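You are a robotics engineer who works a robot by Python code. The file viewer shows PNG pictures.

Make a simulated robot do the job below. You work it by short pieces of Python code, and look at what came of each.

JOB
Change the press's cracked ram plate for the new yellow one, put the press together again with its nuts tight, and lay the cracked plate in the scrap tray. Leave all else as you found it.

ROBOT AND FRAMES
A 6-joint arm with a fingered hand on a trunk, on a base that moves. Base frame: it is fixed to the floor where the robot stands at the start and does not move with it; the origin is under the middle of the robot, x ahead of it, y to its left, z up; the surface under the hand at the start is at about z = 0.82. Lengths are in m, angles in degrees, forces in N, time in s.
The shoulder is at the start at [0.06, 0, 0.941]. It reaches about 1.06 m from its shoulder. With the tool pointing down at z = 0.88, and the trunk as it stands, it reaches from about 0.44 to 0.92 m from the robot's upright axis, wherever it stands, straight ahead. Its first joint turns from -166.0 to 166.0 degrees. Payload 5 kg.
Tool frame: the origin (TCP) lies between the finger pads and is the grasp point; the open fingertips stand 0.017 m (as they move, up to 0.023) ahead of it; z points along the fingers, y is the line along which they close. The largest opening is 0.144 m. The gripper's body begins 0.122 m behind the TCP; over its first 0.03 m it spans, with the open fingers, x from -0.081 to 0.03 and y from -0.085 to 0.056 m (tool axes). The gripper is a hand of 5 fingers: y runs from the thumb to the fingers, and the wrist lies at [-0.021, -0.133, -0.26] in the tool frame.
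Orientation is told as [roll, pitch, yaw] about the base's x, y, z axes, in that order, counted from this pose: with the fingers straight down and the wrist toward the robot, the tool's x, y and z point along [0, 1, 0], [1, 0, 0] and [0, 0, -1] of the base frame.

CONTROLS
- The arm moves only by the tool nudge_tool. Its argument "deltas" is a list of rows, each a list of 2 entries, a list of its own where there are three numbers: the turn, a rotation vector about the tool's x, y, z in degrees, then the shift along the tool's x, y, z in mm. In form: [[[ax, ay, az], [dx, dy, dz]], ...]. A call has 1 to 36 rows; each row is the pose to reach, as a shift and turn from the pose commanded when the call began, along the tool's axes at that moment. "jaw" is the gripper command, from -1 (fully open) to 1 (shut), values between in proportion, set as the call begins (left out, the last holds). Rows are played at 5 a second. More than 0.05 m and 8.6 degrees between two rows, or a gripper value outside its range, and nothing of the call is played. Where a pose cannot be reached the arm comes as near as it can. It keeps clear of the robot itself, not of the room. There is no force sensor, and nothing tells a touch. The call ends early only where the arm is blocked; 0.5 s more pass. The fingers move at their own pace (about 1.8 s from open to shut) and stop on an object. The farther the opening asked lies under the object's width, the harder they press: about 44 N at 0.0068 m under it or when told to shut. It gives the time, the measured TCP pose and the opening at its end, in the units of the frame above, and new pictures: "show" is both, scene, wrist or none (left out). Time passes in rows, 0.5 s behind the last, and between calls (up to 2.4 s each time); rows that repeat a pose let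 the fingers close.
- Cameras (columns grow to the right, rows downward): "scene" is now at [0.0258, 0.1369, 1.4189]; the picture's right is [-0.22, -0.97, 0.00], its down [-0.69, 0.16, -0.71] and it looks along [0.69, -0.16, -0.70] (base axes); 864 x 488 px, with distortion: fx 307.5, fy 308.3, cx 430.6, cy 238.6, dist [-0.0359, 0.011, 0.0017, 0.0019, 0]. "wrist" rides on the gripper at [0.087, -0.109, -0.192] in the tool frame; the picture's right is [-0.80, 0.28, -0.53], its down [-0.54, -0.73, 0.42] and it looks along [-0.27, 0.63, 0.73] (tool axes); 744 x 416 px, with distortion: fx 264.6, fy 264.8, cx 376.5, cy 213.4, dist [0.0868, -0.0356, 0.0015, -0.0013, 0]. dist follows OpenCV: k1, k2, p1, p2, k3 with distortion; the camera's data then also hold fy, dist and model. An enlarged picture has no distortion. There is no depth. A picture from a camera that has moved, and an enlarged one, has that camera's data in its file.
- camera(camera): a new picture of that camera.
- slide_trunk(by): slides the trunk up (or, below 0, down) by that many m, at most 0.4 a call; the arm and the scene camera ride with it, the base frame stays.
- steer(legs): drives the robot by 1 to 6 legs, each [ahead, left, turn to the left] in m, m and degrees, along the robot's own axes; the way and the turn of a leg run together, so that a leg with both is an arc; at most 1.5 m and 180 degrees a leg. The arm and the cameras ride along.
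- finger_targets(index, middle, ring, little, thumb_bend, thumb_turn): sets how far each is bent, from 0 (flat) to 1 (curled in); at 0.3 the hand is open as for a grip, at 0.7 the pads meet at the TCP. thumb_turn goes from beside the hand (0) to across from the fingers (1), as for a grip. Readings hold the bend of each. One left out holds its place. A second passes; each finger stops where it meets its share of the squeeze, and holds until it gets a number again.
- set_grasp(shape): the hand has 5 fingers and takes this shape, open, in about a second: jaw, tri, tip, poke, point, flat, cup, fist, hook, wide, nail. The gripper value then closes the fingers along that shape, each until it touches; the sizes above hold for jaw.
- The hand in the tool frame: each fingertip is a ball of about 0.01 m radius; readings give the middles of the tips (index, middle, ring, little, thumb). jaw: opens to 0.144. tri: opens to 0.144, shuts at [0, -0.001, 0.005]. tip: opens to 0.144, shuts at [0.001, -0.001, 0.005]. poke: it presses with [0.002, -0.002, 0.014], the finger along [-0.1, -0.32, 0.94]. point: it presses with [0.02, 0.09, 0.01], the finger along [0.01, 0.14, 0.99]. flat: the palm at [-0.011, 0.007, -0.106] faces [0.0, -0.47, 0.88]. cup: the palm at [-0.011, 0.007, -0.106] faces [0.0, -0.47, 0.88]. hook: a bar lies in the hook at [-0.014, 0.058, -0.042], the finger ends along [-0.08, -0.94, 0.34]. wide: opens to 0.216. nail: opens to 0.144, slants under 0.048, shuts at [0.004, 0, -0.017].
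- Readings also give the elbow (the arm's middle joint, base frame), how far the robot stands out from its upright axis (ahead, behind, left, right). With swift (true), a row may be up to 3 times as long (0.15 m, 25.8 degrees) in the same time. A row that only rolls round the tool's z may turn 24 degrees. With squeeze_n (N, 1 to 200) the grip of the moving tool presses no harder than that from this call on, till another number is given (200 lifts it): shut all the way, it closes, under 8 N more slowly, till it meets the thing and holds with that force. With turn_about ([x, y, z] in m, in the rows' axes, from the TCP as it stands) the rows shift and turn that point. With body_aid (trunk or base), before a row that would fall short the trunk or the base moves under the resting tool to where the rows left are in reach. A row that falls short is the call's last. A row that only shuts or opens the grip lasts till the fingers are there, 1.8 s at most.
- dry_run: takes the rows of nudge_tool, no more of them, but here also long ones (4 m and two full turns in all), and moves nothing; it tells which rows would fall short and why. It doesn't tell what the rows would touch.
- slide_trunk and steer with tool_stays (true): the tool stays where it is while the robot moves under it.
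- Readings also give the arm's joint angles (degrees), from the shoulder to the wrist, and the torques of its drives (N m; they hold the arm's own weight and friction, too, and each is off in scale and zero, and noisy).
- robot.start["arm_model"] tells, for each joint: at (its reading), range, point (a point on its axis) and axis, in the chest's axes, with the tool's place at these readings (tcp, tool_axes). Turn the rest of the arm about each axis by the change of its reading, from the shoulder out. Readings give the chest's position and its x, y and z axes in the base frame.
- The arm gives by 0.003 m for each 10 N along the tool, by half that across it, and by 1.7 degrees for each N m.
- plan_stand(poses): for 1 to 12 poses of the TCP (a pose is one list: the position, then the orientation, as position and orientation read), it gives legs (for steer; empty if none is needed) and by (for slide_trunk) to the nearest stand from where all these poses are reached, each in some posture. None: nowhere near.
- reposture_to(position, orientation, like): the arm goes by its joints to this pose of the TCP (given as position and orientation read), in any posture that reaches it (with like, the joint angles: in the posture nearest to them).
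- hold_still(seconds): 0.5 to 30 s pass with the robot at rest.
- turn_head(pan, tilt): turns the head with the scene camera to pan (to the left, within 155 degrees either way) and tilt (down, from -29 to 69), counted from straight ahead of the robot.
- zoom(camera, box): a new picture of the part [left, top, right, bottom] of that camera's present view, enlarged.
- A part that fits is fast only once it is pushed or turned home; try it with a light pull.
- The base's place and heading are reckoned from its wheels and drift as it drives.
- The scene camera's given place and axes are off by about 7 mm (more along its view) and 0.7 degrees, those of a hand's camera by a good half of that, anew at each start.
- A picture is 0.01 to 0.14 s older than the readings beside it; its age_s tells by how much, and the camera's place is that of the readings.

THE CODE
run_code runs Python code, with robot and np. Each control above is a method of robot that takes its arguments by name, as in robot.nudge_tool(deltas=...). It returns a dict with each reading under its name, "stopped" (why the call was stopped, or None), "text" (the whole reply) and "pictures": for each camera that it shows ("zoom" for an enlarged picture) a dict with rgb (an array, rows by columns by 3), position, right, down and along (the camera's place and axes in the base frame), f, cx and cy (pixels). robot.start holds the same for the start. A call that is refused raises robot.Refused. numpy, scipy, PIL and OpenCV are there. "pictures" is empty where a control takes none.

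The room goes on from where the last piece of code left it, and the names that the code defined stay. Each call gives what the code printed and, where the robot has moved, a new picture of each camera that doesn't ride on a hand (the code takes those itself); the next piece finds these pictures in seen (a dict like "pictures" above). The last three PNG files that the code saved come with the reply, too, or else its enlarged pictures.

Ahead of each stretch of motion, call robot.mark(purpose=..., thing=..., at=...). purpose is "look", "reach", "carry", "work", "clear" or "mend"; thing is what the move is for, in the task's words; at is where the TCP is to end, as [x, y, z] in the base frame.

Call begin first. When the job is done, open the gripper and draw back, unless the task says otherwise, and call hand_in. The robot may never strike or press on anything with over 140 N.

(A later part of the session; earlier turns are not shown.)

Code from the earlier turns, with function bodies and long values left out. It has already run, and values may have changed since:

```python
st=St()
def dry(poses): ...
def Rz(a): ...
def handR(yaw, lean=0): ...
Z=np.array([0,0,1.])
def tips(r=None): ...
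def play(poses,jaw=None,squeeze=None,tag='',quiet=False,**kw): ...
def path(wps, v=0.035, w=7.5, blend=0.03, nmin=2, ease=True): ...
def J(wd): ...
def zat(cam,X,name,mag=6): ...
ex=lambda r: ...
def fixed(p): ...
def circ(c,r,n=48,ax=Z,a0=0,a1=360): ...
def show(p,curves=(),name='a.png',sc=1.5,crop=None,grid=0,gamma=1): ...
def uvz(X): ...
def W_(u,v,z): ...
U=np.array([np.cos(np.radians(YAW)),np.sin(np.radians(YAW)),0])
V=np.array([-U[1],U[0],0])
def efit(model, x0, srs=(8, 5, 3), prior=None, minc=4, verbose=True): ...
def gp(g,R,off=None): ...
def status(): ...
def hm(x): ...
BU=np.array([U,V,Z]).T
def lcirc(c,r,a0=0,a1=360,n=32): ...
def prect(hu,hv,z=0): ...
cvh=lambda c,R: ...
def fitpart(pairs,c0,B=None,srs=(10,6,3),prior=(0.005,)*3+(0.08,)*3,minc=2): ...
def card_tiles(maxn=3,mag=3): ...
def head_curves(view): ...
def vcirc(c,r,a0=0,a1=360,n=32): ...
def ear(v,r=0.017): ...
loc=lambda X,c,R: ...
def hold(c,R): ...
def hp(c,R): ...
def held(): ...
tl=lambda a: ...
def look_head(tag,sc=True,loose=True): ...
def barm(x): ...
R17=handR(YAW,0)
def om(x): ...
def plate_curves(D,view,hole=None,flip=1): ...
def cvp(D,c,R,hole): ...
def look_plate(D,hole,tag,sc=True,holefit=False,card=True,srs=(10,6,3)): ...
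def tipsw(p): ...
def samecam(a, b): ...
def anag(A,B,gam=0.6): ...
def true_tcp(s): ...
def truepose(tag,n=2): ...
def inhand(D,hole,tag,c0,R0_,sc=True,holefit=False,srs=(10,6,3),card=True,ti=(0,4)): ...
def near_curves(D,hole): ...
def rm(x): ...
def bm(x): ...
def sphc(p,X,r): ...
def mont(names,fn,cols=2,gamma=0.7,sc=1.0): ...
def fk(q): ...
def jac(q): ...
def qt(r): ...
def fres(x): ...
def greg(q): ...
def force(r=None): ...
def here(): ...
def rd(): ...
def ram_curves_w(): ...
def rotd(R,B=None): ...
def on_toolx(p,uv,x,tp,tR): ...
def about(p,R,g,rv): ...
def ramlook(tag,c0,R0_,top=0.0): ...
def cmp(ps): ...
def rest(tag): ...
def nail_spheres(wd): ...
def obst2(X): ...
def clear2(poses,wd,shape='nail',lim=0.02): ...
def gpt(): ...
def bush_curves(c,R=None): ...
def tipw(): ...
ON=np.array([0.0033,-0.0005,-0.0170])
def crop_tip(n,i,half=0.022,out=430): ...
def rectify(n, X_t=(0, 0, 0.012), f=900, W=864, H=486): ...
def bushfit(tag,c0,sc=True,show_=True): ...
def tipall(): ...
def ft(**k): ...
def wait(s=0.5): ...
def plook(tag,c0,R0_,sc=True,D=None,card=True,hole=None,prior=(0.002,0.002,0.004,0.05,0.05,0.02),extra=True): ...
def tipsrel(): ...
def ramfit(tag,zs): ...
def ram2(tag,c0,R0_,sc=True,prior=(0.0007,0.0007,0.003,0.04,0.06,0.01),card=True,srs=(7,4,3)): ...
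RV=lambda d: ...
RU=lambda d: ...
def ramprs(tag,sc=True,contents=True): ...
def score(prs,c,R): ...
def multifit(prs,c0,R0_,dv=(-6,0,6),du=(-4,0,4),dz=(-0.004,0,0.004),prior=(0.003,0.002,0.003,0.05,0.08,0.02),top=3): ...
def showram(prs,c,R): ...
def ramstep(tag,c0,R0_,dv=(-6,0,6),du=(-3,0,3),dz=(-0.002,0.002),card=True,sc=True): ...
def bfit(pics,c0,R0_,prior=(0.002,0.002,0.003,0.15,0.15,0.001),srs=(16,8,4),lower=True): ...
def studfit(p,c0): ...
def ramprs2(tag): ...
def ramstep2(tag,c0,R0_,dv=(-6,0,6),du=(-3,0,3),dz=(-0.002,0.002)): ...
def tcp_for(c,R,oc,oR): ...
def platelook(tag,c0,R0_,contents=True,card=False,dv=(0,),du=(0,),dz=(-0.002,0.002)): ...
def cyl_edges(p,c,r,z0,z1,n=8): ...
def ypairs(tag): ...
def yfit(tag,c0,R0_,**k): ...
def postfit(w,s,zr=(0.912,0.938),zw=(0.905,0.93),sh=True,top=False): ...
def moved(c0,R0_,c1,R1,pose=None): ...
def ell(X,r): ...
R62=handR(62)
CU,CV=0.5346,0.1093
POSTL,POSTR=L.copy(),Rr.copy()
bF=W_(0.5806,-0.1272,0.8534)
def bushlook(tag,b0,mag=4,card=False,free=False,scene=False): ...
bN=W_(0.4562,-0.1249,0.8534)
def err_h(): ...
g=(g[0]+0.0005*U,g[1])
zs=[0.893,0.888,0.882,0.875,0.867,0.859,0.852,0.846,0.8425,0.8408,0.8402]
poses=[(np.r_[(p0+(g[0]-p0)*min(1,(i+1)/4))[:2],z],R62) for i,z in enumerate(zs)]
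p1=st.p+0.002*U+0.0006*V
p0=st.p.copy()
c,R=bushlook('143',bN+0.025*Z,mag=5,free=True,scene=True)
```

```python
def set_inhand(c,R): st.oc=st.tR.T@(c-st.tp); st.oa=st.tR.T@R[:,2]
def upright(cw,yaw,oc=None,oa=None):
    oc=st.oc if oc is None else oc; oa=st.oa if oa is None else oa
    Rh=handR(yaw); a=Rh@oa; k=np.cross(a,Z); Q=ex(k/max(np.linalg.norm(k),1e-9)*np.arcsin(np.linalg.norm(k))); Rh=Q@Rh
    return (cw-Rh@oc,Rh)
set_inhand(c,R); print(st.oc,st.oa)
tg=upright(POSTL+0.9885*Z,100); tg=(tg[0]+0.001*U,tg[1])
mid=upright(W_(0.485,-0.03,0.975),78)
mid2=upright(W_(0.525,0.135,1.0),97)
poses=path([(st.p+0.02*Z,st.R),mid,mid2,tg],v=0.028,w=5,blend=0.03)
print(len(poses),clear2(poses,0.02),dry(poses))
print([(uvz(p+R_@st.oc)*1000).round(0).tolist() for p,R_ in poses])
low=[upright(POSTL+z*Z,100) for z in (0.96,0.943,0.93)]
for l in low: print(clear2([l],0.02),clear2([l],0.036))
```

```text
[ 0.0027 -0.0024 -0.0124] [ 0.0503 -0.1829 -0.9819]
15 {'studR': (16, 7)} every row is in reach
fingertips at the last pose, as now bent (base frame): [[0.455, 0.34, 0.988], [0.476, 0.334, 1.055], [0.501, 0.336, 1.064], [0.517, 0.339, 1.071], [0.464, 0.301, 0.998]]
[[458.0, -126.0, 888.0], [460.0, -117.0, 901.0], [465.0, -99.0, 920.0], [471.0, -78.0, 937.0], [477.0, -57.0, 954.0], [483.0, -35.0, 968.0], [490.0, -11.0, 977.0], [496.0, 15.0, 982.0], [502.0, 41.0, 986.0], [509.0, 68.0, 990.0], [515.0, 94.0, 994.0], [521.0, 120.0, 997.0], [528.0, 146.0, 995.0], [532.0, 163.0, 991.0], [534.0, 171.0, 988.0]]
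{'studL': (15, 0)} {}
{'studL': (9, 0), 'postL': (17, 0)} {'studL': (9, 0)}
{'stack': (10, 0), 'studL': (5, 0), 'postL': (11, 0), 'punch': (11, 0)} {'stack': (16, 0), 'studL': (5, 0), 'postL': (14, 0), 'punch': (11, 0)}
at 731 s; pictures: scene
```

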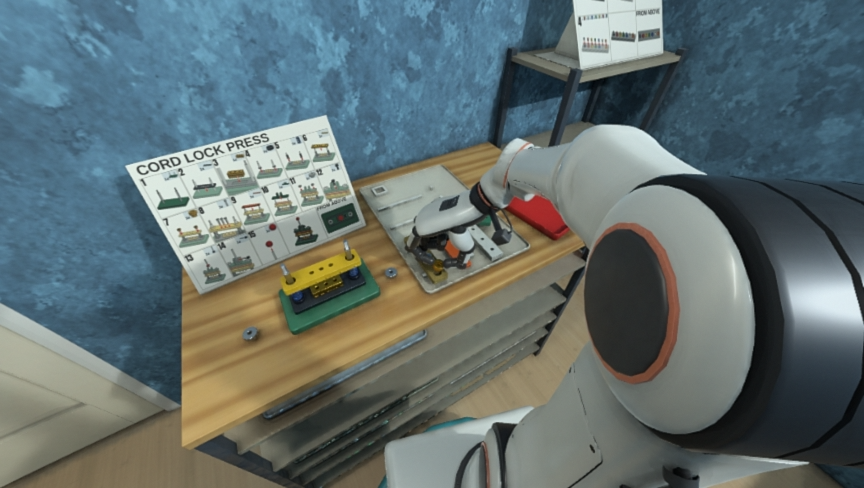

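```python
play(poses,quiet=True); print(status(),force(),uvz(st.mp))
def bpost(tag,post,card=True,zr=(0.922,0.938),sh=True,top=True):
    if card: truepose(tag)
    else: st.tp,st.tR=st.mp.copy(),st.mR.copy()
    c0=st.tp+st.tR@st.oc
    w=fixed(zat('wrist',c0-0.02*Z,'w'+tag+'a',4)); s=fixed(zat('scene',c0-0.015*Z,'s'+tag+'a',6))
    a=st.tR@st.oa; k=np.cross(Z,a); R0_=ex(k)@BU
    c,R=bfit([w,s],c0,R0_,prior=(0.002,0.002,0.003,0.1,0.1,0.001))
    def model(x):
        P_=post+x[0]*U+x[1]*V; o=[]
        for p in (w,s):
            if zr: o+=[(p,e) for e in cyl_edges(p,P_.copy(),0.006,*zr)]
        return o
    x=efit(model,np.zeros(2),srs=(10,5,3),prior=np.array([0.002,0.002]),minc=2); P_=post+x[0]*U+x[1]*V
    print(' post',(uvz(P_)*1000).round(1),' bush bottom - post',(uvz(c-0.0177*R[:,2]-P_)*1000).round(1))
    ex_=[circ(P_+0.965*Z,0.0029),circ(P_+0.942*Z,0.006),c+lcirc([0,0,-0.0177],0.00835)@R.T]
    for p,n in ((w,'a.png'),(s,'b.png')): show(p,bush_curves(c,R)+ex_+[e for q,e in model(x) if q is p],n,gamma=0.7)
    set_inhand(c,R); print(st.oc,st.oa)
    return c,R,P_
c,R,P_=bpost('144',POSTL)
```

```text
t 735 err [-0.8  0.2 -2. ] w 0.0172 tips [[3.9, 18.1, -15.6], [3.4, -21.8, -17.9]] F uvz [-0.9 -0.8 -0.1] M [0.04 0.02 0.1 ] [0.5359 0.1715 0.9738]
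true-cmd uvz mm [-1.   0.4 -2. ] z 0.9738
fit: n 138 med|res| 0.53
 bushing top [532.9 171.3 985.2] [-1.2   1.67 -0.  ]
fit: n 32 med|res| 0.08
 post [533.6 171.4   0. ]  bush bottom - post [ -1.2  -0.4 967.6]
[ 0.0032 -0.0026 -0.011 ] [ 0.0269 -0.1635 -0.9862]
at 735 s; pictures: scene, s144a.png, a.png, b.png
```

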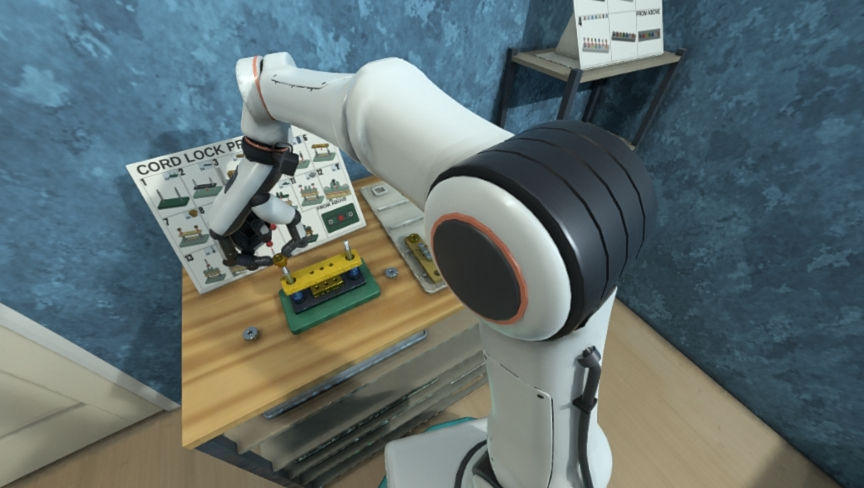

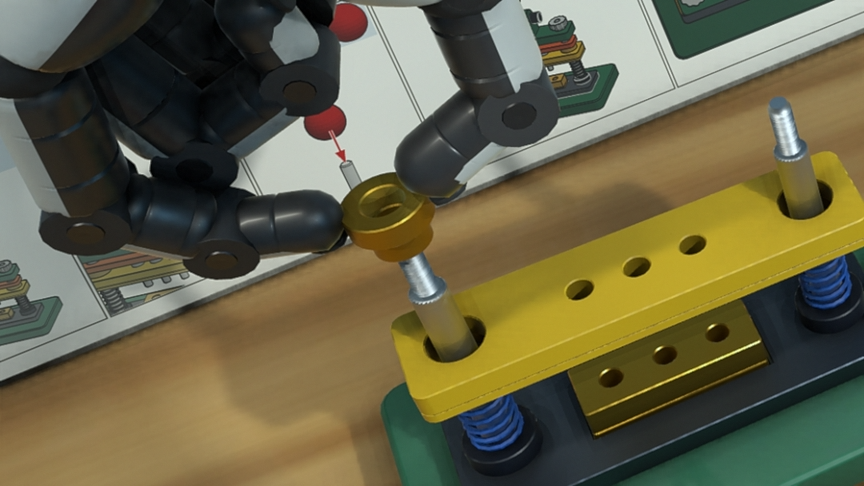

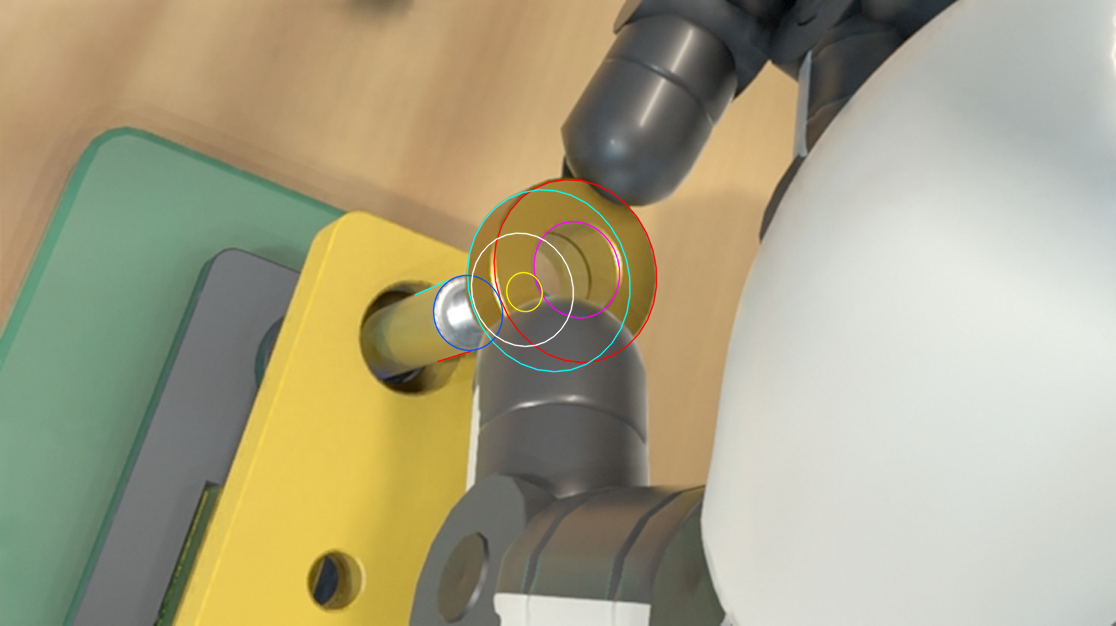

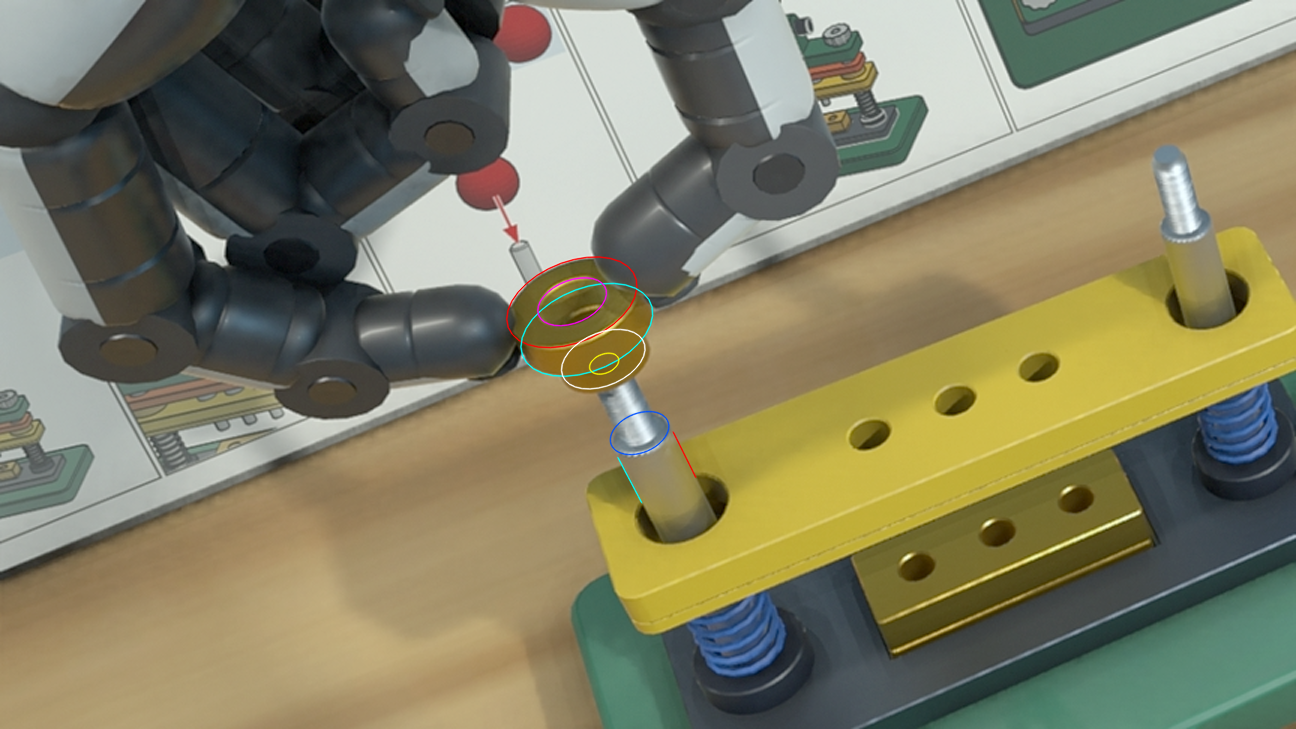

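```python
def level_to(c,R,cw):
    a=R[:,2]; k=np.cross(a,Z); Q=ex(k); p,Rt=here(); return (cw+Q@(p-c),Q@Rt)
a=level_to(c,R,P_+0.9835*Z+0.0003*U); b=level_to(c,R,P_+0.9635*Z+0.0003*U)
poses=path([a,b],v=0.006,w=1.5,blend=0.002); print(len(poses))
play(poses,quiet=True); print(status(),force(),uvz(st.mp))
c,R,P_=bpost('145',P_)
```

```text
7
t 737 err [-0.5  1.1 -1. ] w 0.0172 tips [[3.9, 18.1, -15.6], [3.4, -21.8, -17.9]] F uvz [ 0.1 -0.1 -1.8] M [0.01 0.12 0.02] [0.5377 0.1725 0.9531]
true-cmd uvz mm [-1.1  1.3 -1. ] z 0.9531
fit: n 136 med|res| 0.49
 bushing top [533.4 172.1 965.1] [-0.48 -0.31  0.  ]
fit: n 29 med|res| 0.23
 post [533.5 171.3   0. ]  bush bottom - post [  0.    0.6 947.4]
[ 0.0035 -0.0029 -0.0116] [ 0.0291 -0.1563 -0.9873]
at 737 s; pictures: scene, s145a.png, a.png, b.png
```

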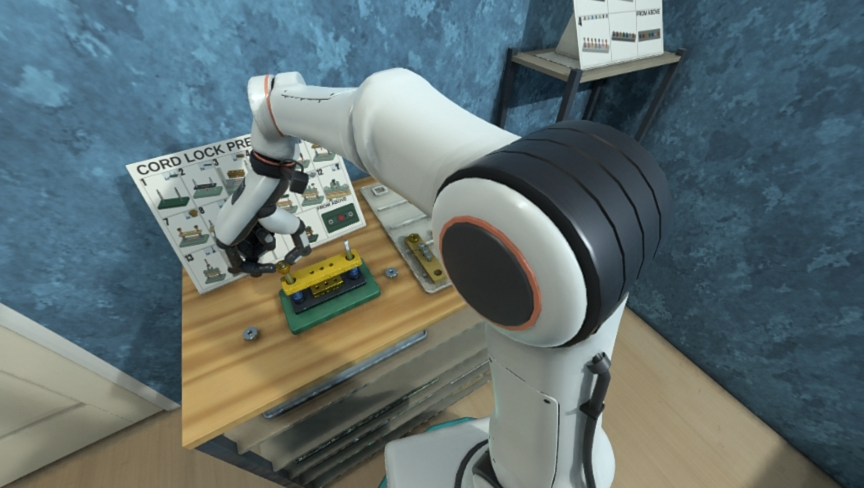

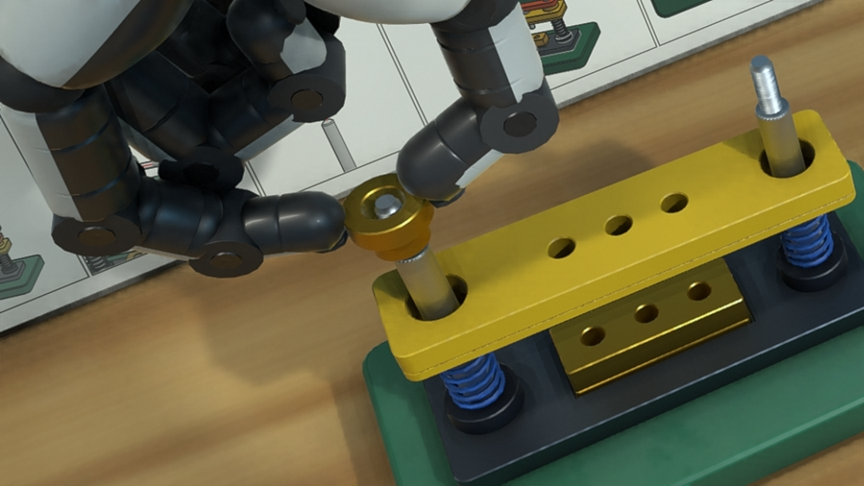

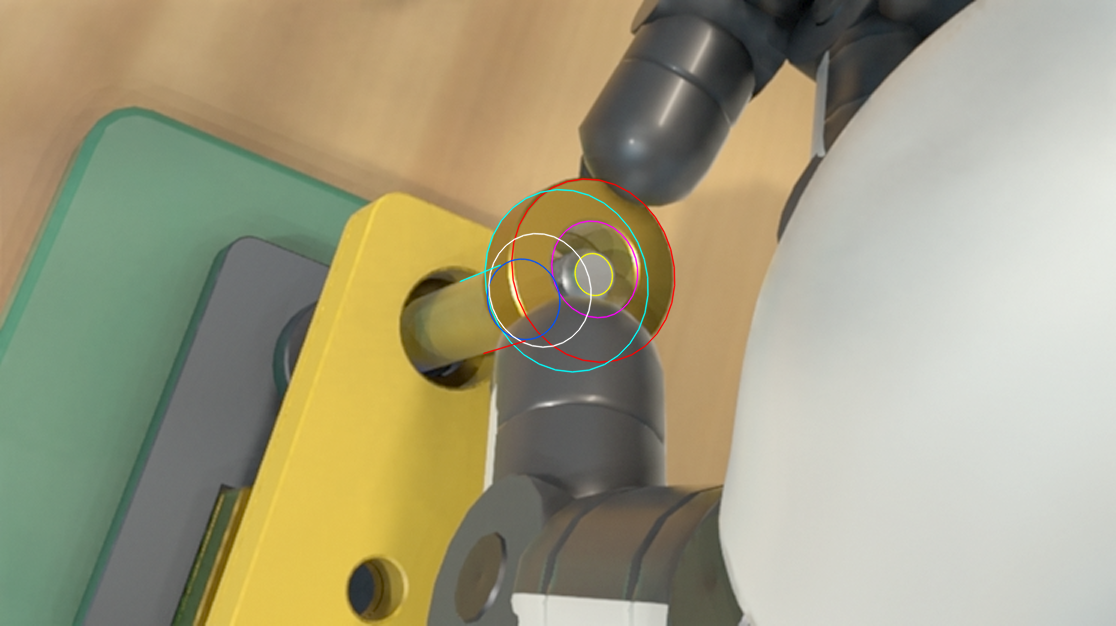

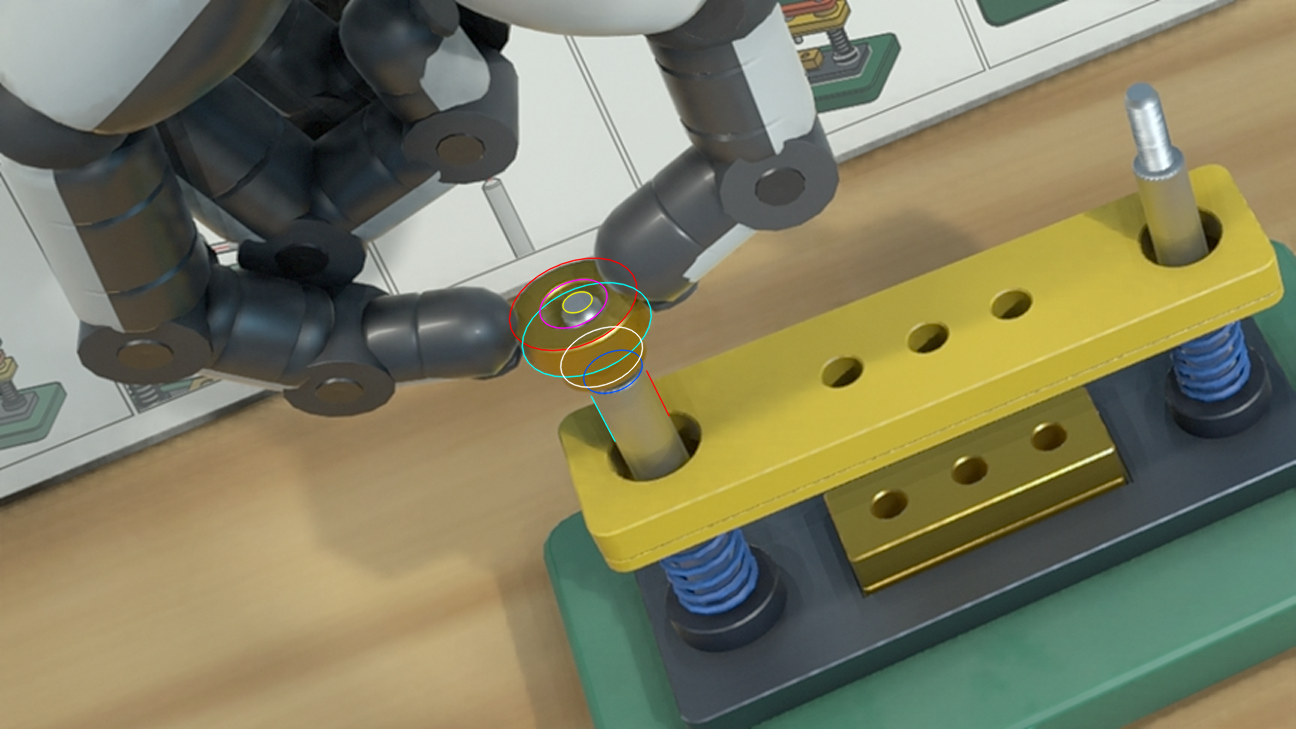

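```python
p0,R0_=here(); p1=p0-0.0007*V
poses=[(p1-dz*Z,R0_) for dz in (0.0015,0.0035,0.0055,0.008,0.012,0.017,0.023,0.028,0.0315,0.034)]
play(poses,quiet=True); print(status(),force(),uvz(st.mp))
c,R,_=bpost('146',P_,zr=(0.936,0.941))
```

```text
t 739 err [-0.4 -0.4  1. ] w 0.0166 tips [[4.2, 18.6, -14.5], [4.3, -22.1, -17.9]] F uvz [3.5 2.5 0.1] M [-0.04  0.06 -0.04] [0.5374 0.1703 0.9211]
true-cmd uvz mm [-0.7  0.8  0.9] z 0.921
fit: n 131 med|res| 0.64
 bushing top [532.9 171.3 932. ] [-3.79 -2.77 -0.  ]
fit: n 29 med|res| 0.39
 post [532.5 170.6   0. ]  bush bottom - post [  1.3  -0.4 914.4]
[ 0.0044 -0.0024 -0.0106] [ 0.0779 -0.1027 -0.9917]
at 739 s; pictures: scene, s146a.png, a.png, b.png
```

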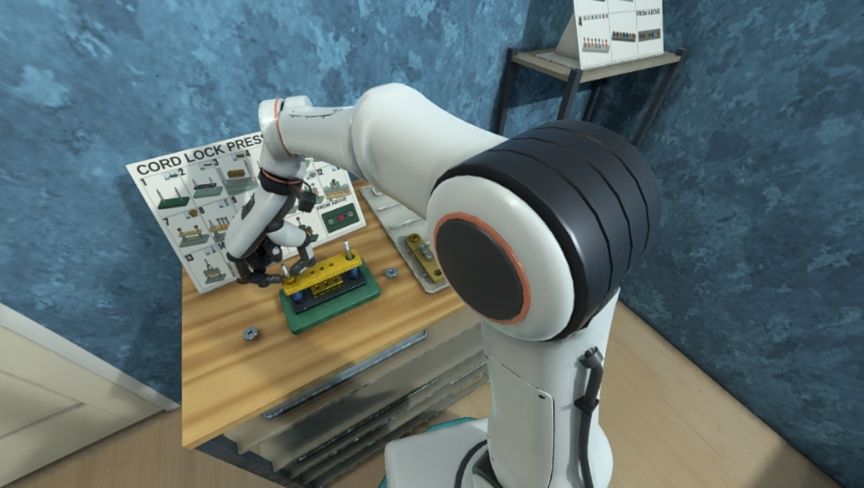

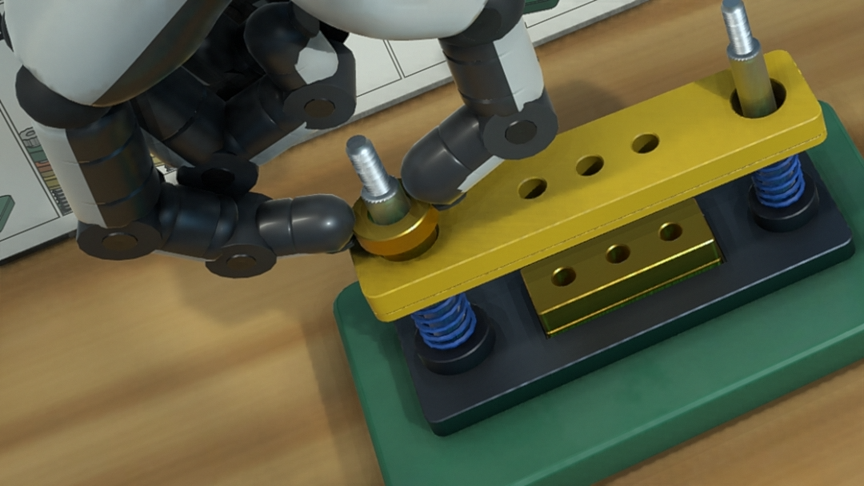

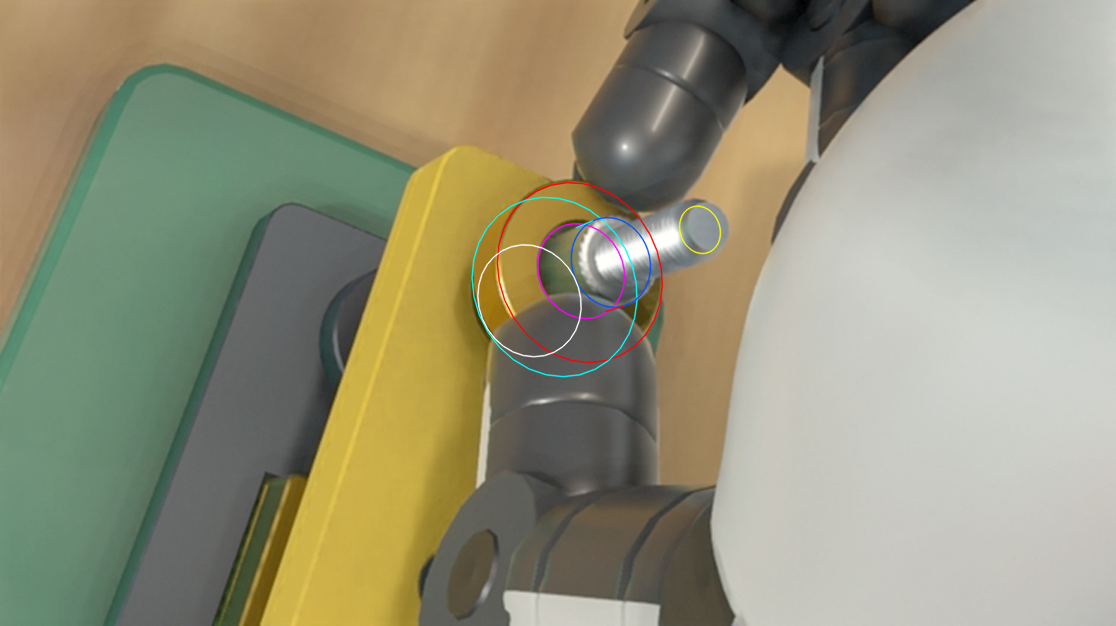

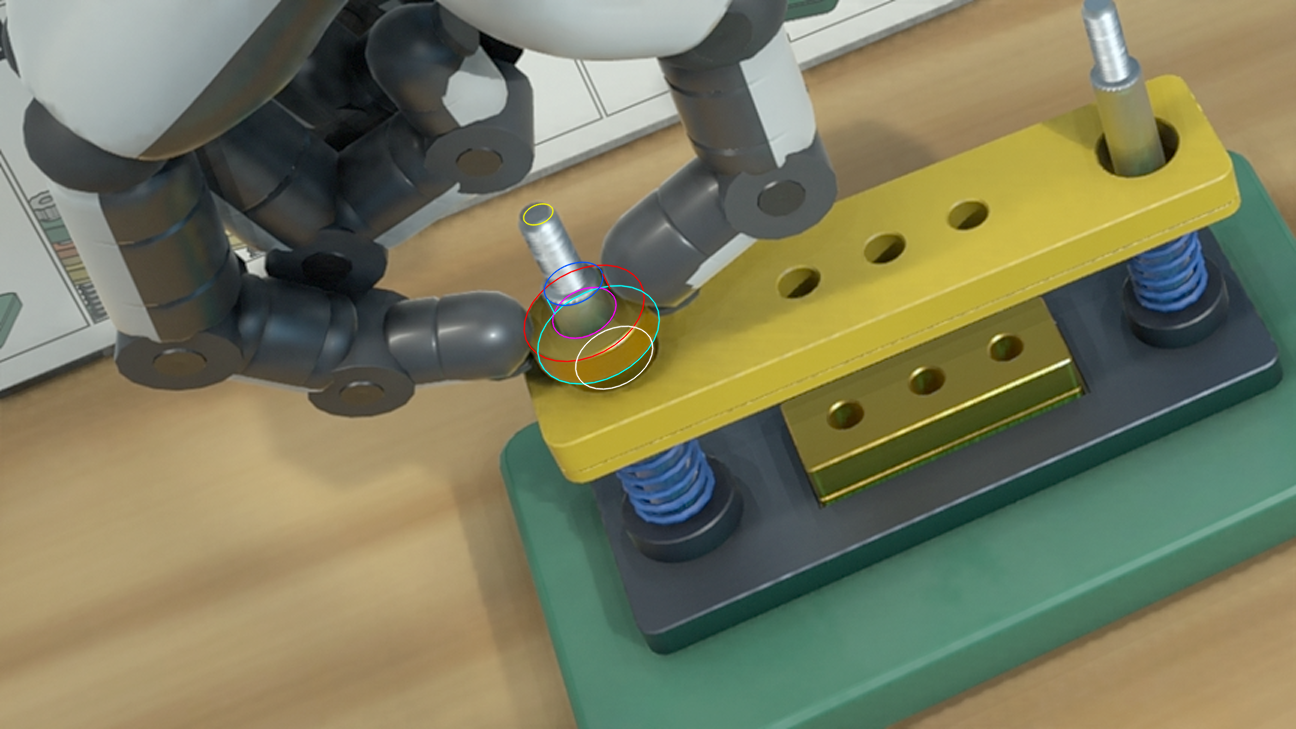

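```python
p0,R0_=here()
rel=[(p0-0.0005*Z,R0_)]*3
R62t=Rz(45)@RV(-1.2)@R17
print('thumb lower by',((R62t@np.array([0,-0.043,0]))[2]*1000).round(2))
hov=gp(bF+0.030*Z,R62t,ON)
st.p=rel[-1][0].copy()
up=path([(p0+0.062*Z,R0_),(W_(0.555,0.06,0.99),handR(82)),(W_(0.575,-0.06,0.965),handR(67)),(hov[0]+0.03*Z,R62t),hov],v=0.032,w=7,blend=0.02)
st.p=p0.copy()
poses=rel+up
print(len(poses),clear2(poses,0.034),dry(poses))
print([ (uvz(p)*1000).round(0).tolist() for p,_ in poses])
```

```text
thumb lower by -0.9
19 {'stack': (16, 0), 'studL': (6, 0), 'postL': (17, 0), 'punch': (12, 0)} every row is in reach
fingertips at the last pose, as now bent (base frame): [[0.599, 0.064, 0.882], [0.602, 0.036, 0.948], [0.622, 0.022, 0.958], [0.635, 0.013, 0.965], [0.58, 0.029, 0.884]]
[[538.0, 171.0, 920.0], [538.0, 171.0, 920.0], [538.0, 171.0, 920.0], [538.0, 171.0, 930.0], [538.0, 171.0, 950.0], [539.0, 166.0, 976.0], [542.0, 142.0, 984.0], [547.0, 112.0, 986.0], [552.0, 82.0, 988.0], [556.0, 52.0, 988.0], [561.0, 23.0, 982.0], [566.0, -7.0, 976.0], [571.0, -36.0, 970.0], [575.0, -63.0, 959.0], [578.0, -86.0, 940.0], [581.0, -107.0, 918.0], [583.0, -125.0, 895.0], [584.0, -129.0, 877.0], [584.0, -129.0, 866.0]]
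at 739 s; pictures: scene
```

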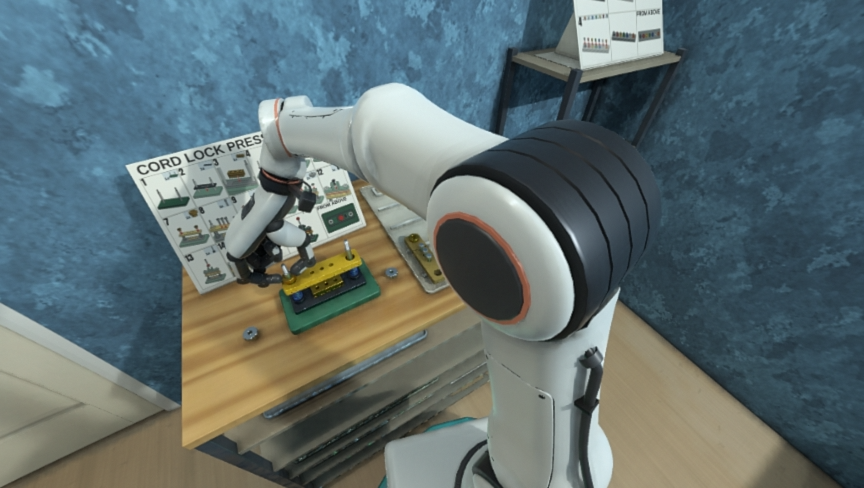

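```python
robot.mark(purpose='reach',thing='second bushing',at=list(map(float,gp(bF+0.004*Z,R62t,ON)[0])))
play(poses,jaw=J(0.033),quiet=True); print(status(),force(),uvz(st.mp))
c,R=bushlook('147',bF,mag=5,scene=True); print(tipw())
sp=fixed(zat('scene',W_(CU,CV,0.92),'s147b',6)); show(sp,bush_curves(POSTL+0.9238*Z),'c.png')
```

```text
t 745 err [-3.6 -0.7 -0.7] w 0.0336 tips [[2.9, 27.1, -15.6], [3.2, -27.8, -17.5]] F uvz [ 1.6  0.7 -3.4] M [ 0.11  0.03 -0.04] [ 0.5799 -0.1285  0.8657]
fit: n 150 med|res| 0.81
 bushing top [ 580.3 -127.2  853.4] [ 0.   -0.01  0.  ]
[[596.8, -107.6, 881.7], [557.7, -146.0, 882.8]]
at 745 s; pictures: scene, b.png, s147b.png, c.png
```

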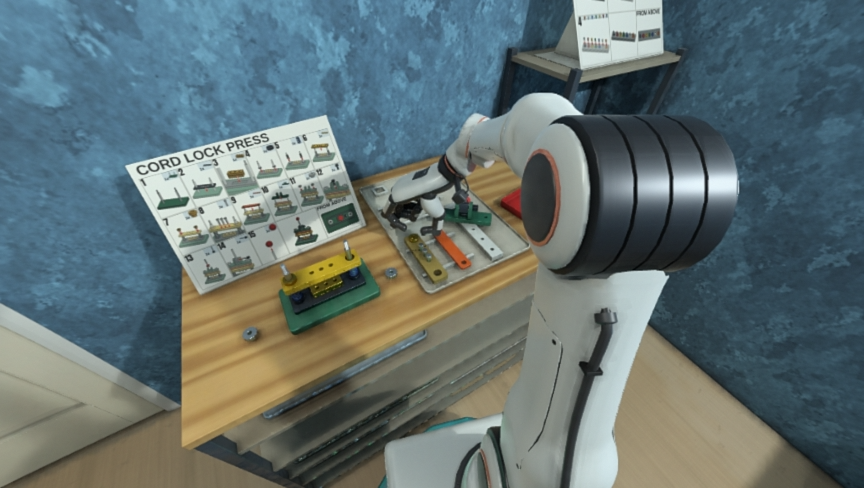

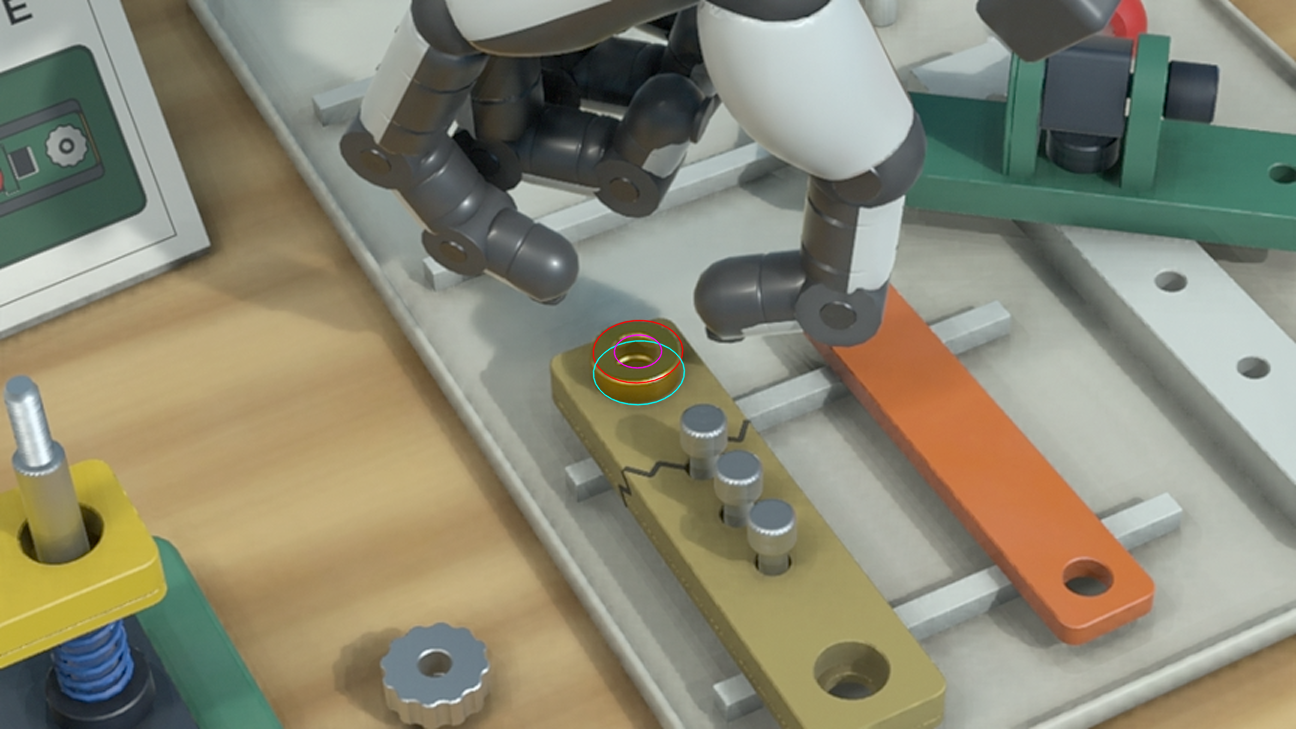

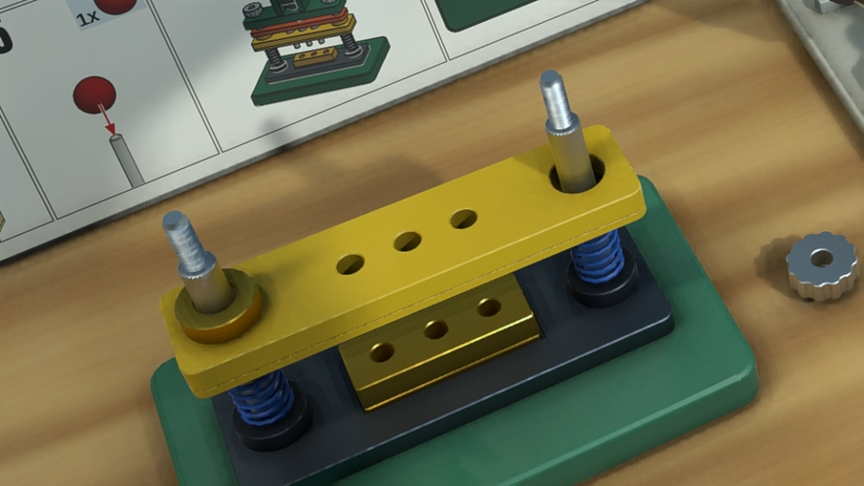

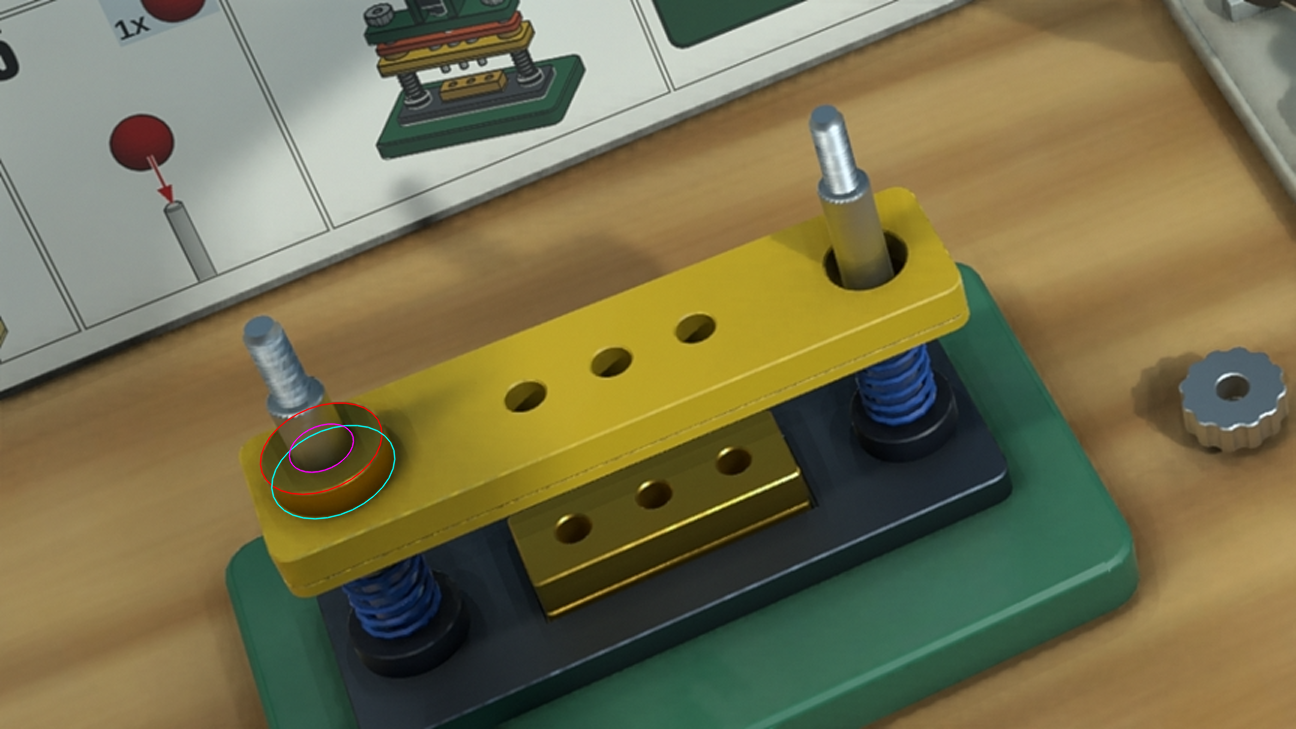

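```python
bF=W_(0.5803,-0.1272,0.8534)
p0=st.p.copy(); p1=p0+0.0022*U-0.0003*V
zs=[0.862,0.855,0.848,0.8435,0.8412,0.8402]
poses=[(np.r_[(p0+(p1-p0)*min(1,(i+1)/2))[:2],z],R62t) for i,z in enumerate(zs)]
play(poses,quiet=True); print(status(),force(),uvz(st.mp))
st.tp,st.tR=st.mp.copy(),st.mR.copy(); t_=np.array(tipw()); print(t_.tolist(),t_.mean(0))
w=zat('wrist',bF,'w148a',5); s=zat('scene',bF,'s148a',6)
```

```text
t 746 err [0.1 0.8 0.3] w 0.0336 tips [[2.9, 27.1, -15.6], [3.2, -27.8, -17.5]] F uvz [ 1.2  1.3 -3.3] M [0.14 0.03 0.03] [ 0.5861 -0.1285  0.8405]
[[603.0, -107.4, 856.5], [563.8, -145.9, 857.5]] [ 583.4  -126.65  857.  ]
at 746 s; pictures: scene, w148a.png, s148a.png
```

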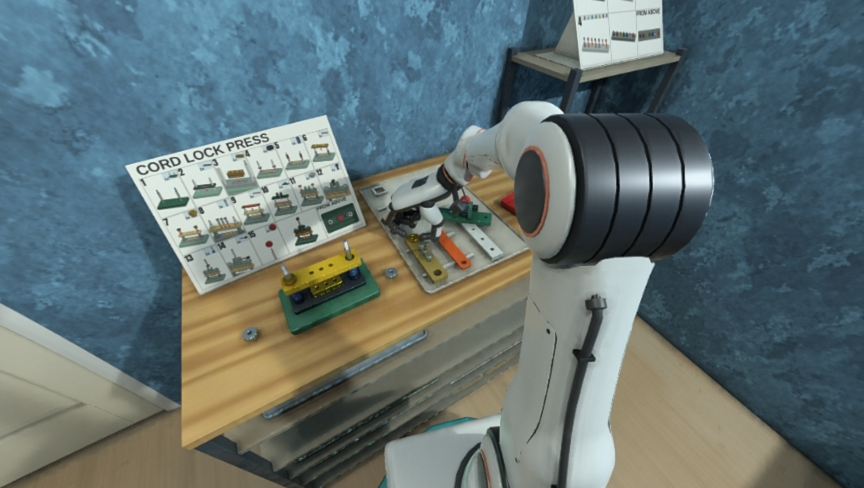

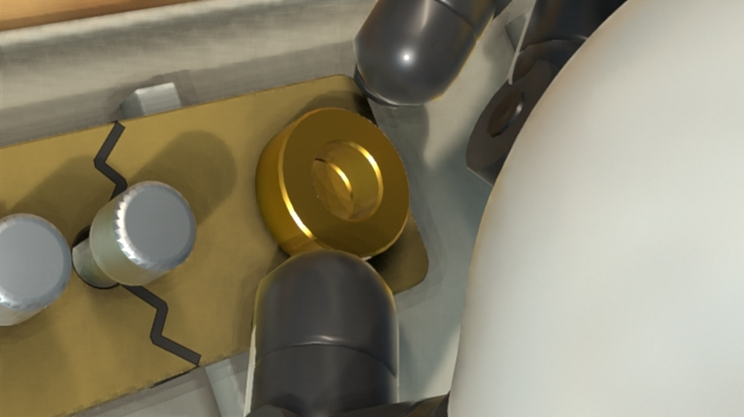

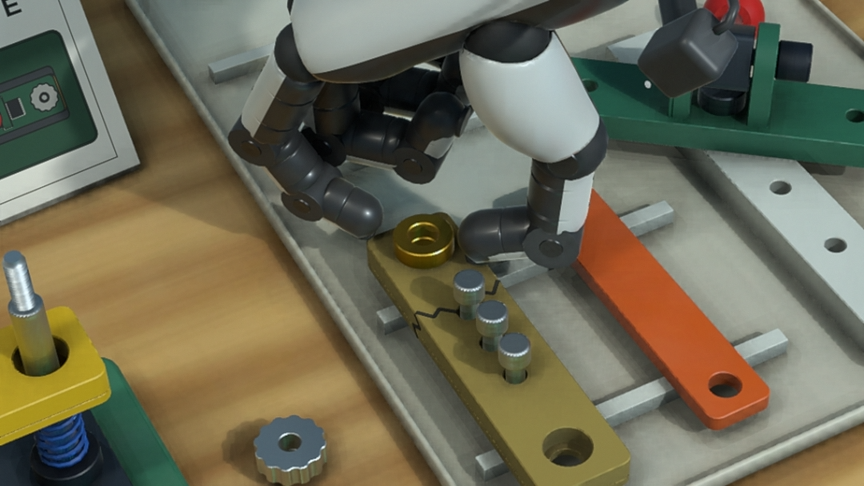

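```python
c,R=bfit([fixed(w)],bF,BU,prior=(0.003,0.003,0.0001,0.001,0.001,0.001))
print('pinch - bushing',t_.mean(0)-uvz(c)*1000)
c2,_=bfit([fixed(s)],bF,BU,prior=(0.003,0.003,0.0001,0.001,0.001,0.001))
show(fixed(w),bush_curves(c)+[(st.mp+st.mR@t)[None] for t in tips()[[0,4]]],'a.png',gamma=0.7)
show(fixed(s),bush_curves(c2)+[(st.mp+st.mR@t)[None] for t in tips()[[0,4]]],'b.png',gamma=0.7)
```

```text
fit: n 82 med|res| 0.55
 bushing top [ 578.6 -127.3  856.5] [ 0.    0.01 -0.  ]
pinch - bushing [4.8107 0.69   0.5159]
fit: n 79 med|res| 0.46
 bushing top [ 581.  -126.7  853.4] [-0.  0.  0.]
at 746 s; pictures: a.png, b.png
```

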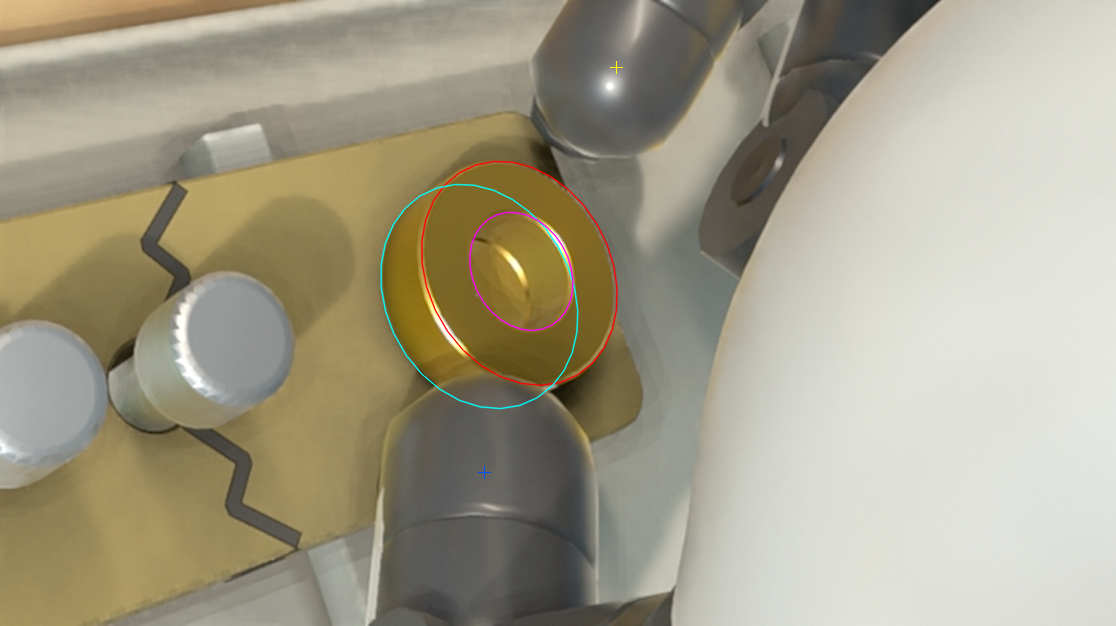

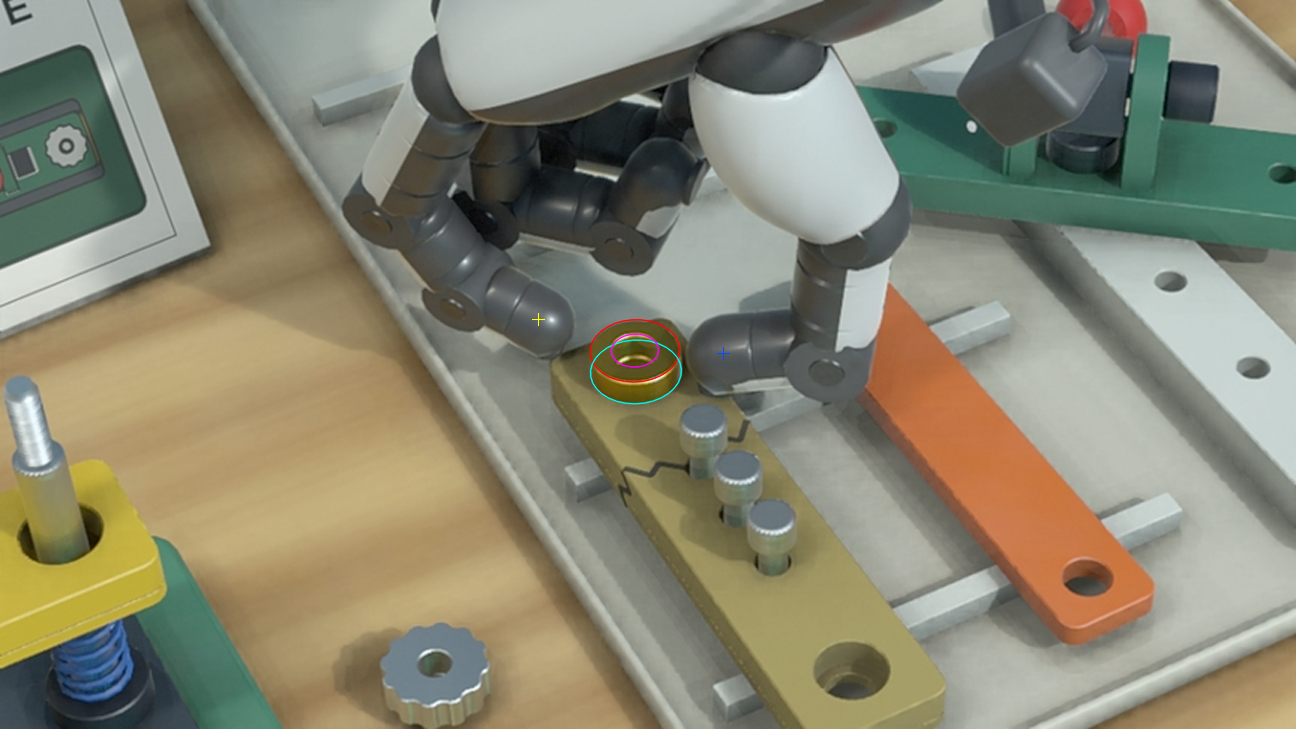

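```python
p1=st.p-0.002*U-0.0004*V+0.0005*Z
play([(p1,R62t),(p1,R62t)],jaw=1,squeeze=5,quiet=True); print(status(),force(),uvz(st.mp))
st.tp,st.tR=st.mp.copy(),st.mR.copy(); t_=np.array(tipw()); print(t_.tolist(),t_.mean(0))
w=zat('wrist',bF,'w149a',5); s=zat('scene',bF,'s149a',6)
```

```text
t 747 err [-0.9  0.3  1.2] w 0.0223 tips [[4.0, 21.3, -16.6], [3.6, -23.3, -17.9]] F uvz [ 0.6  0.9 -2.7] M [ 0.05 -0.18 -0.13] [ 0.5829 -0.1291  0.8419]
[[595.0, -111.4, 858.8], [563.6, -143.1, 859.4]] [ 579.3  -127.25  859.1 ]
at 747 s; pictures: scene, w149a.png, s149a.png
```

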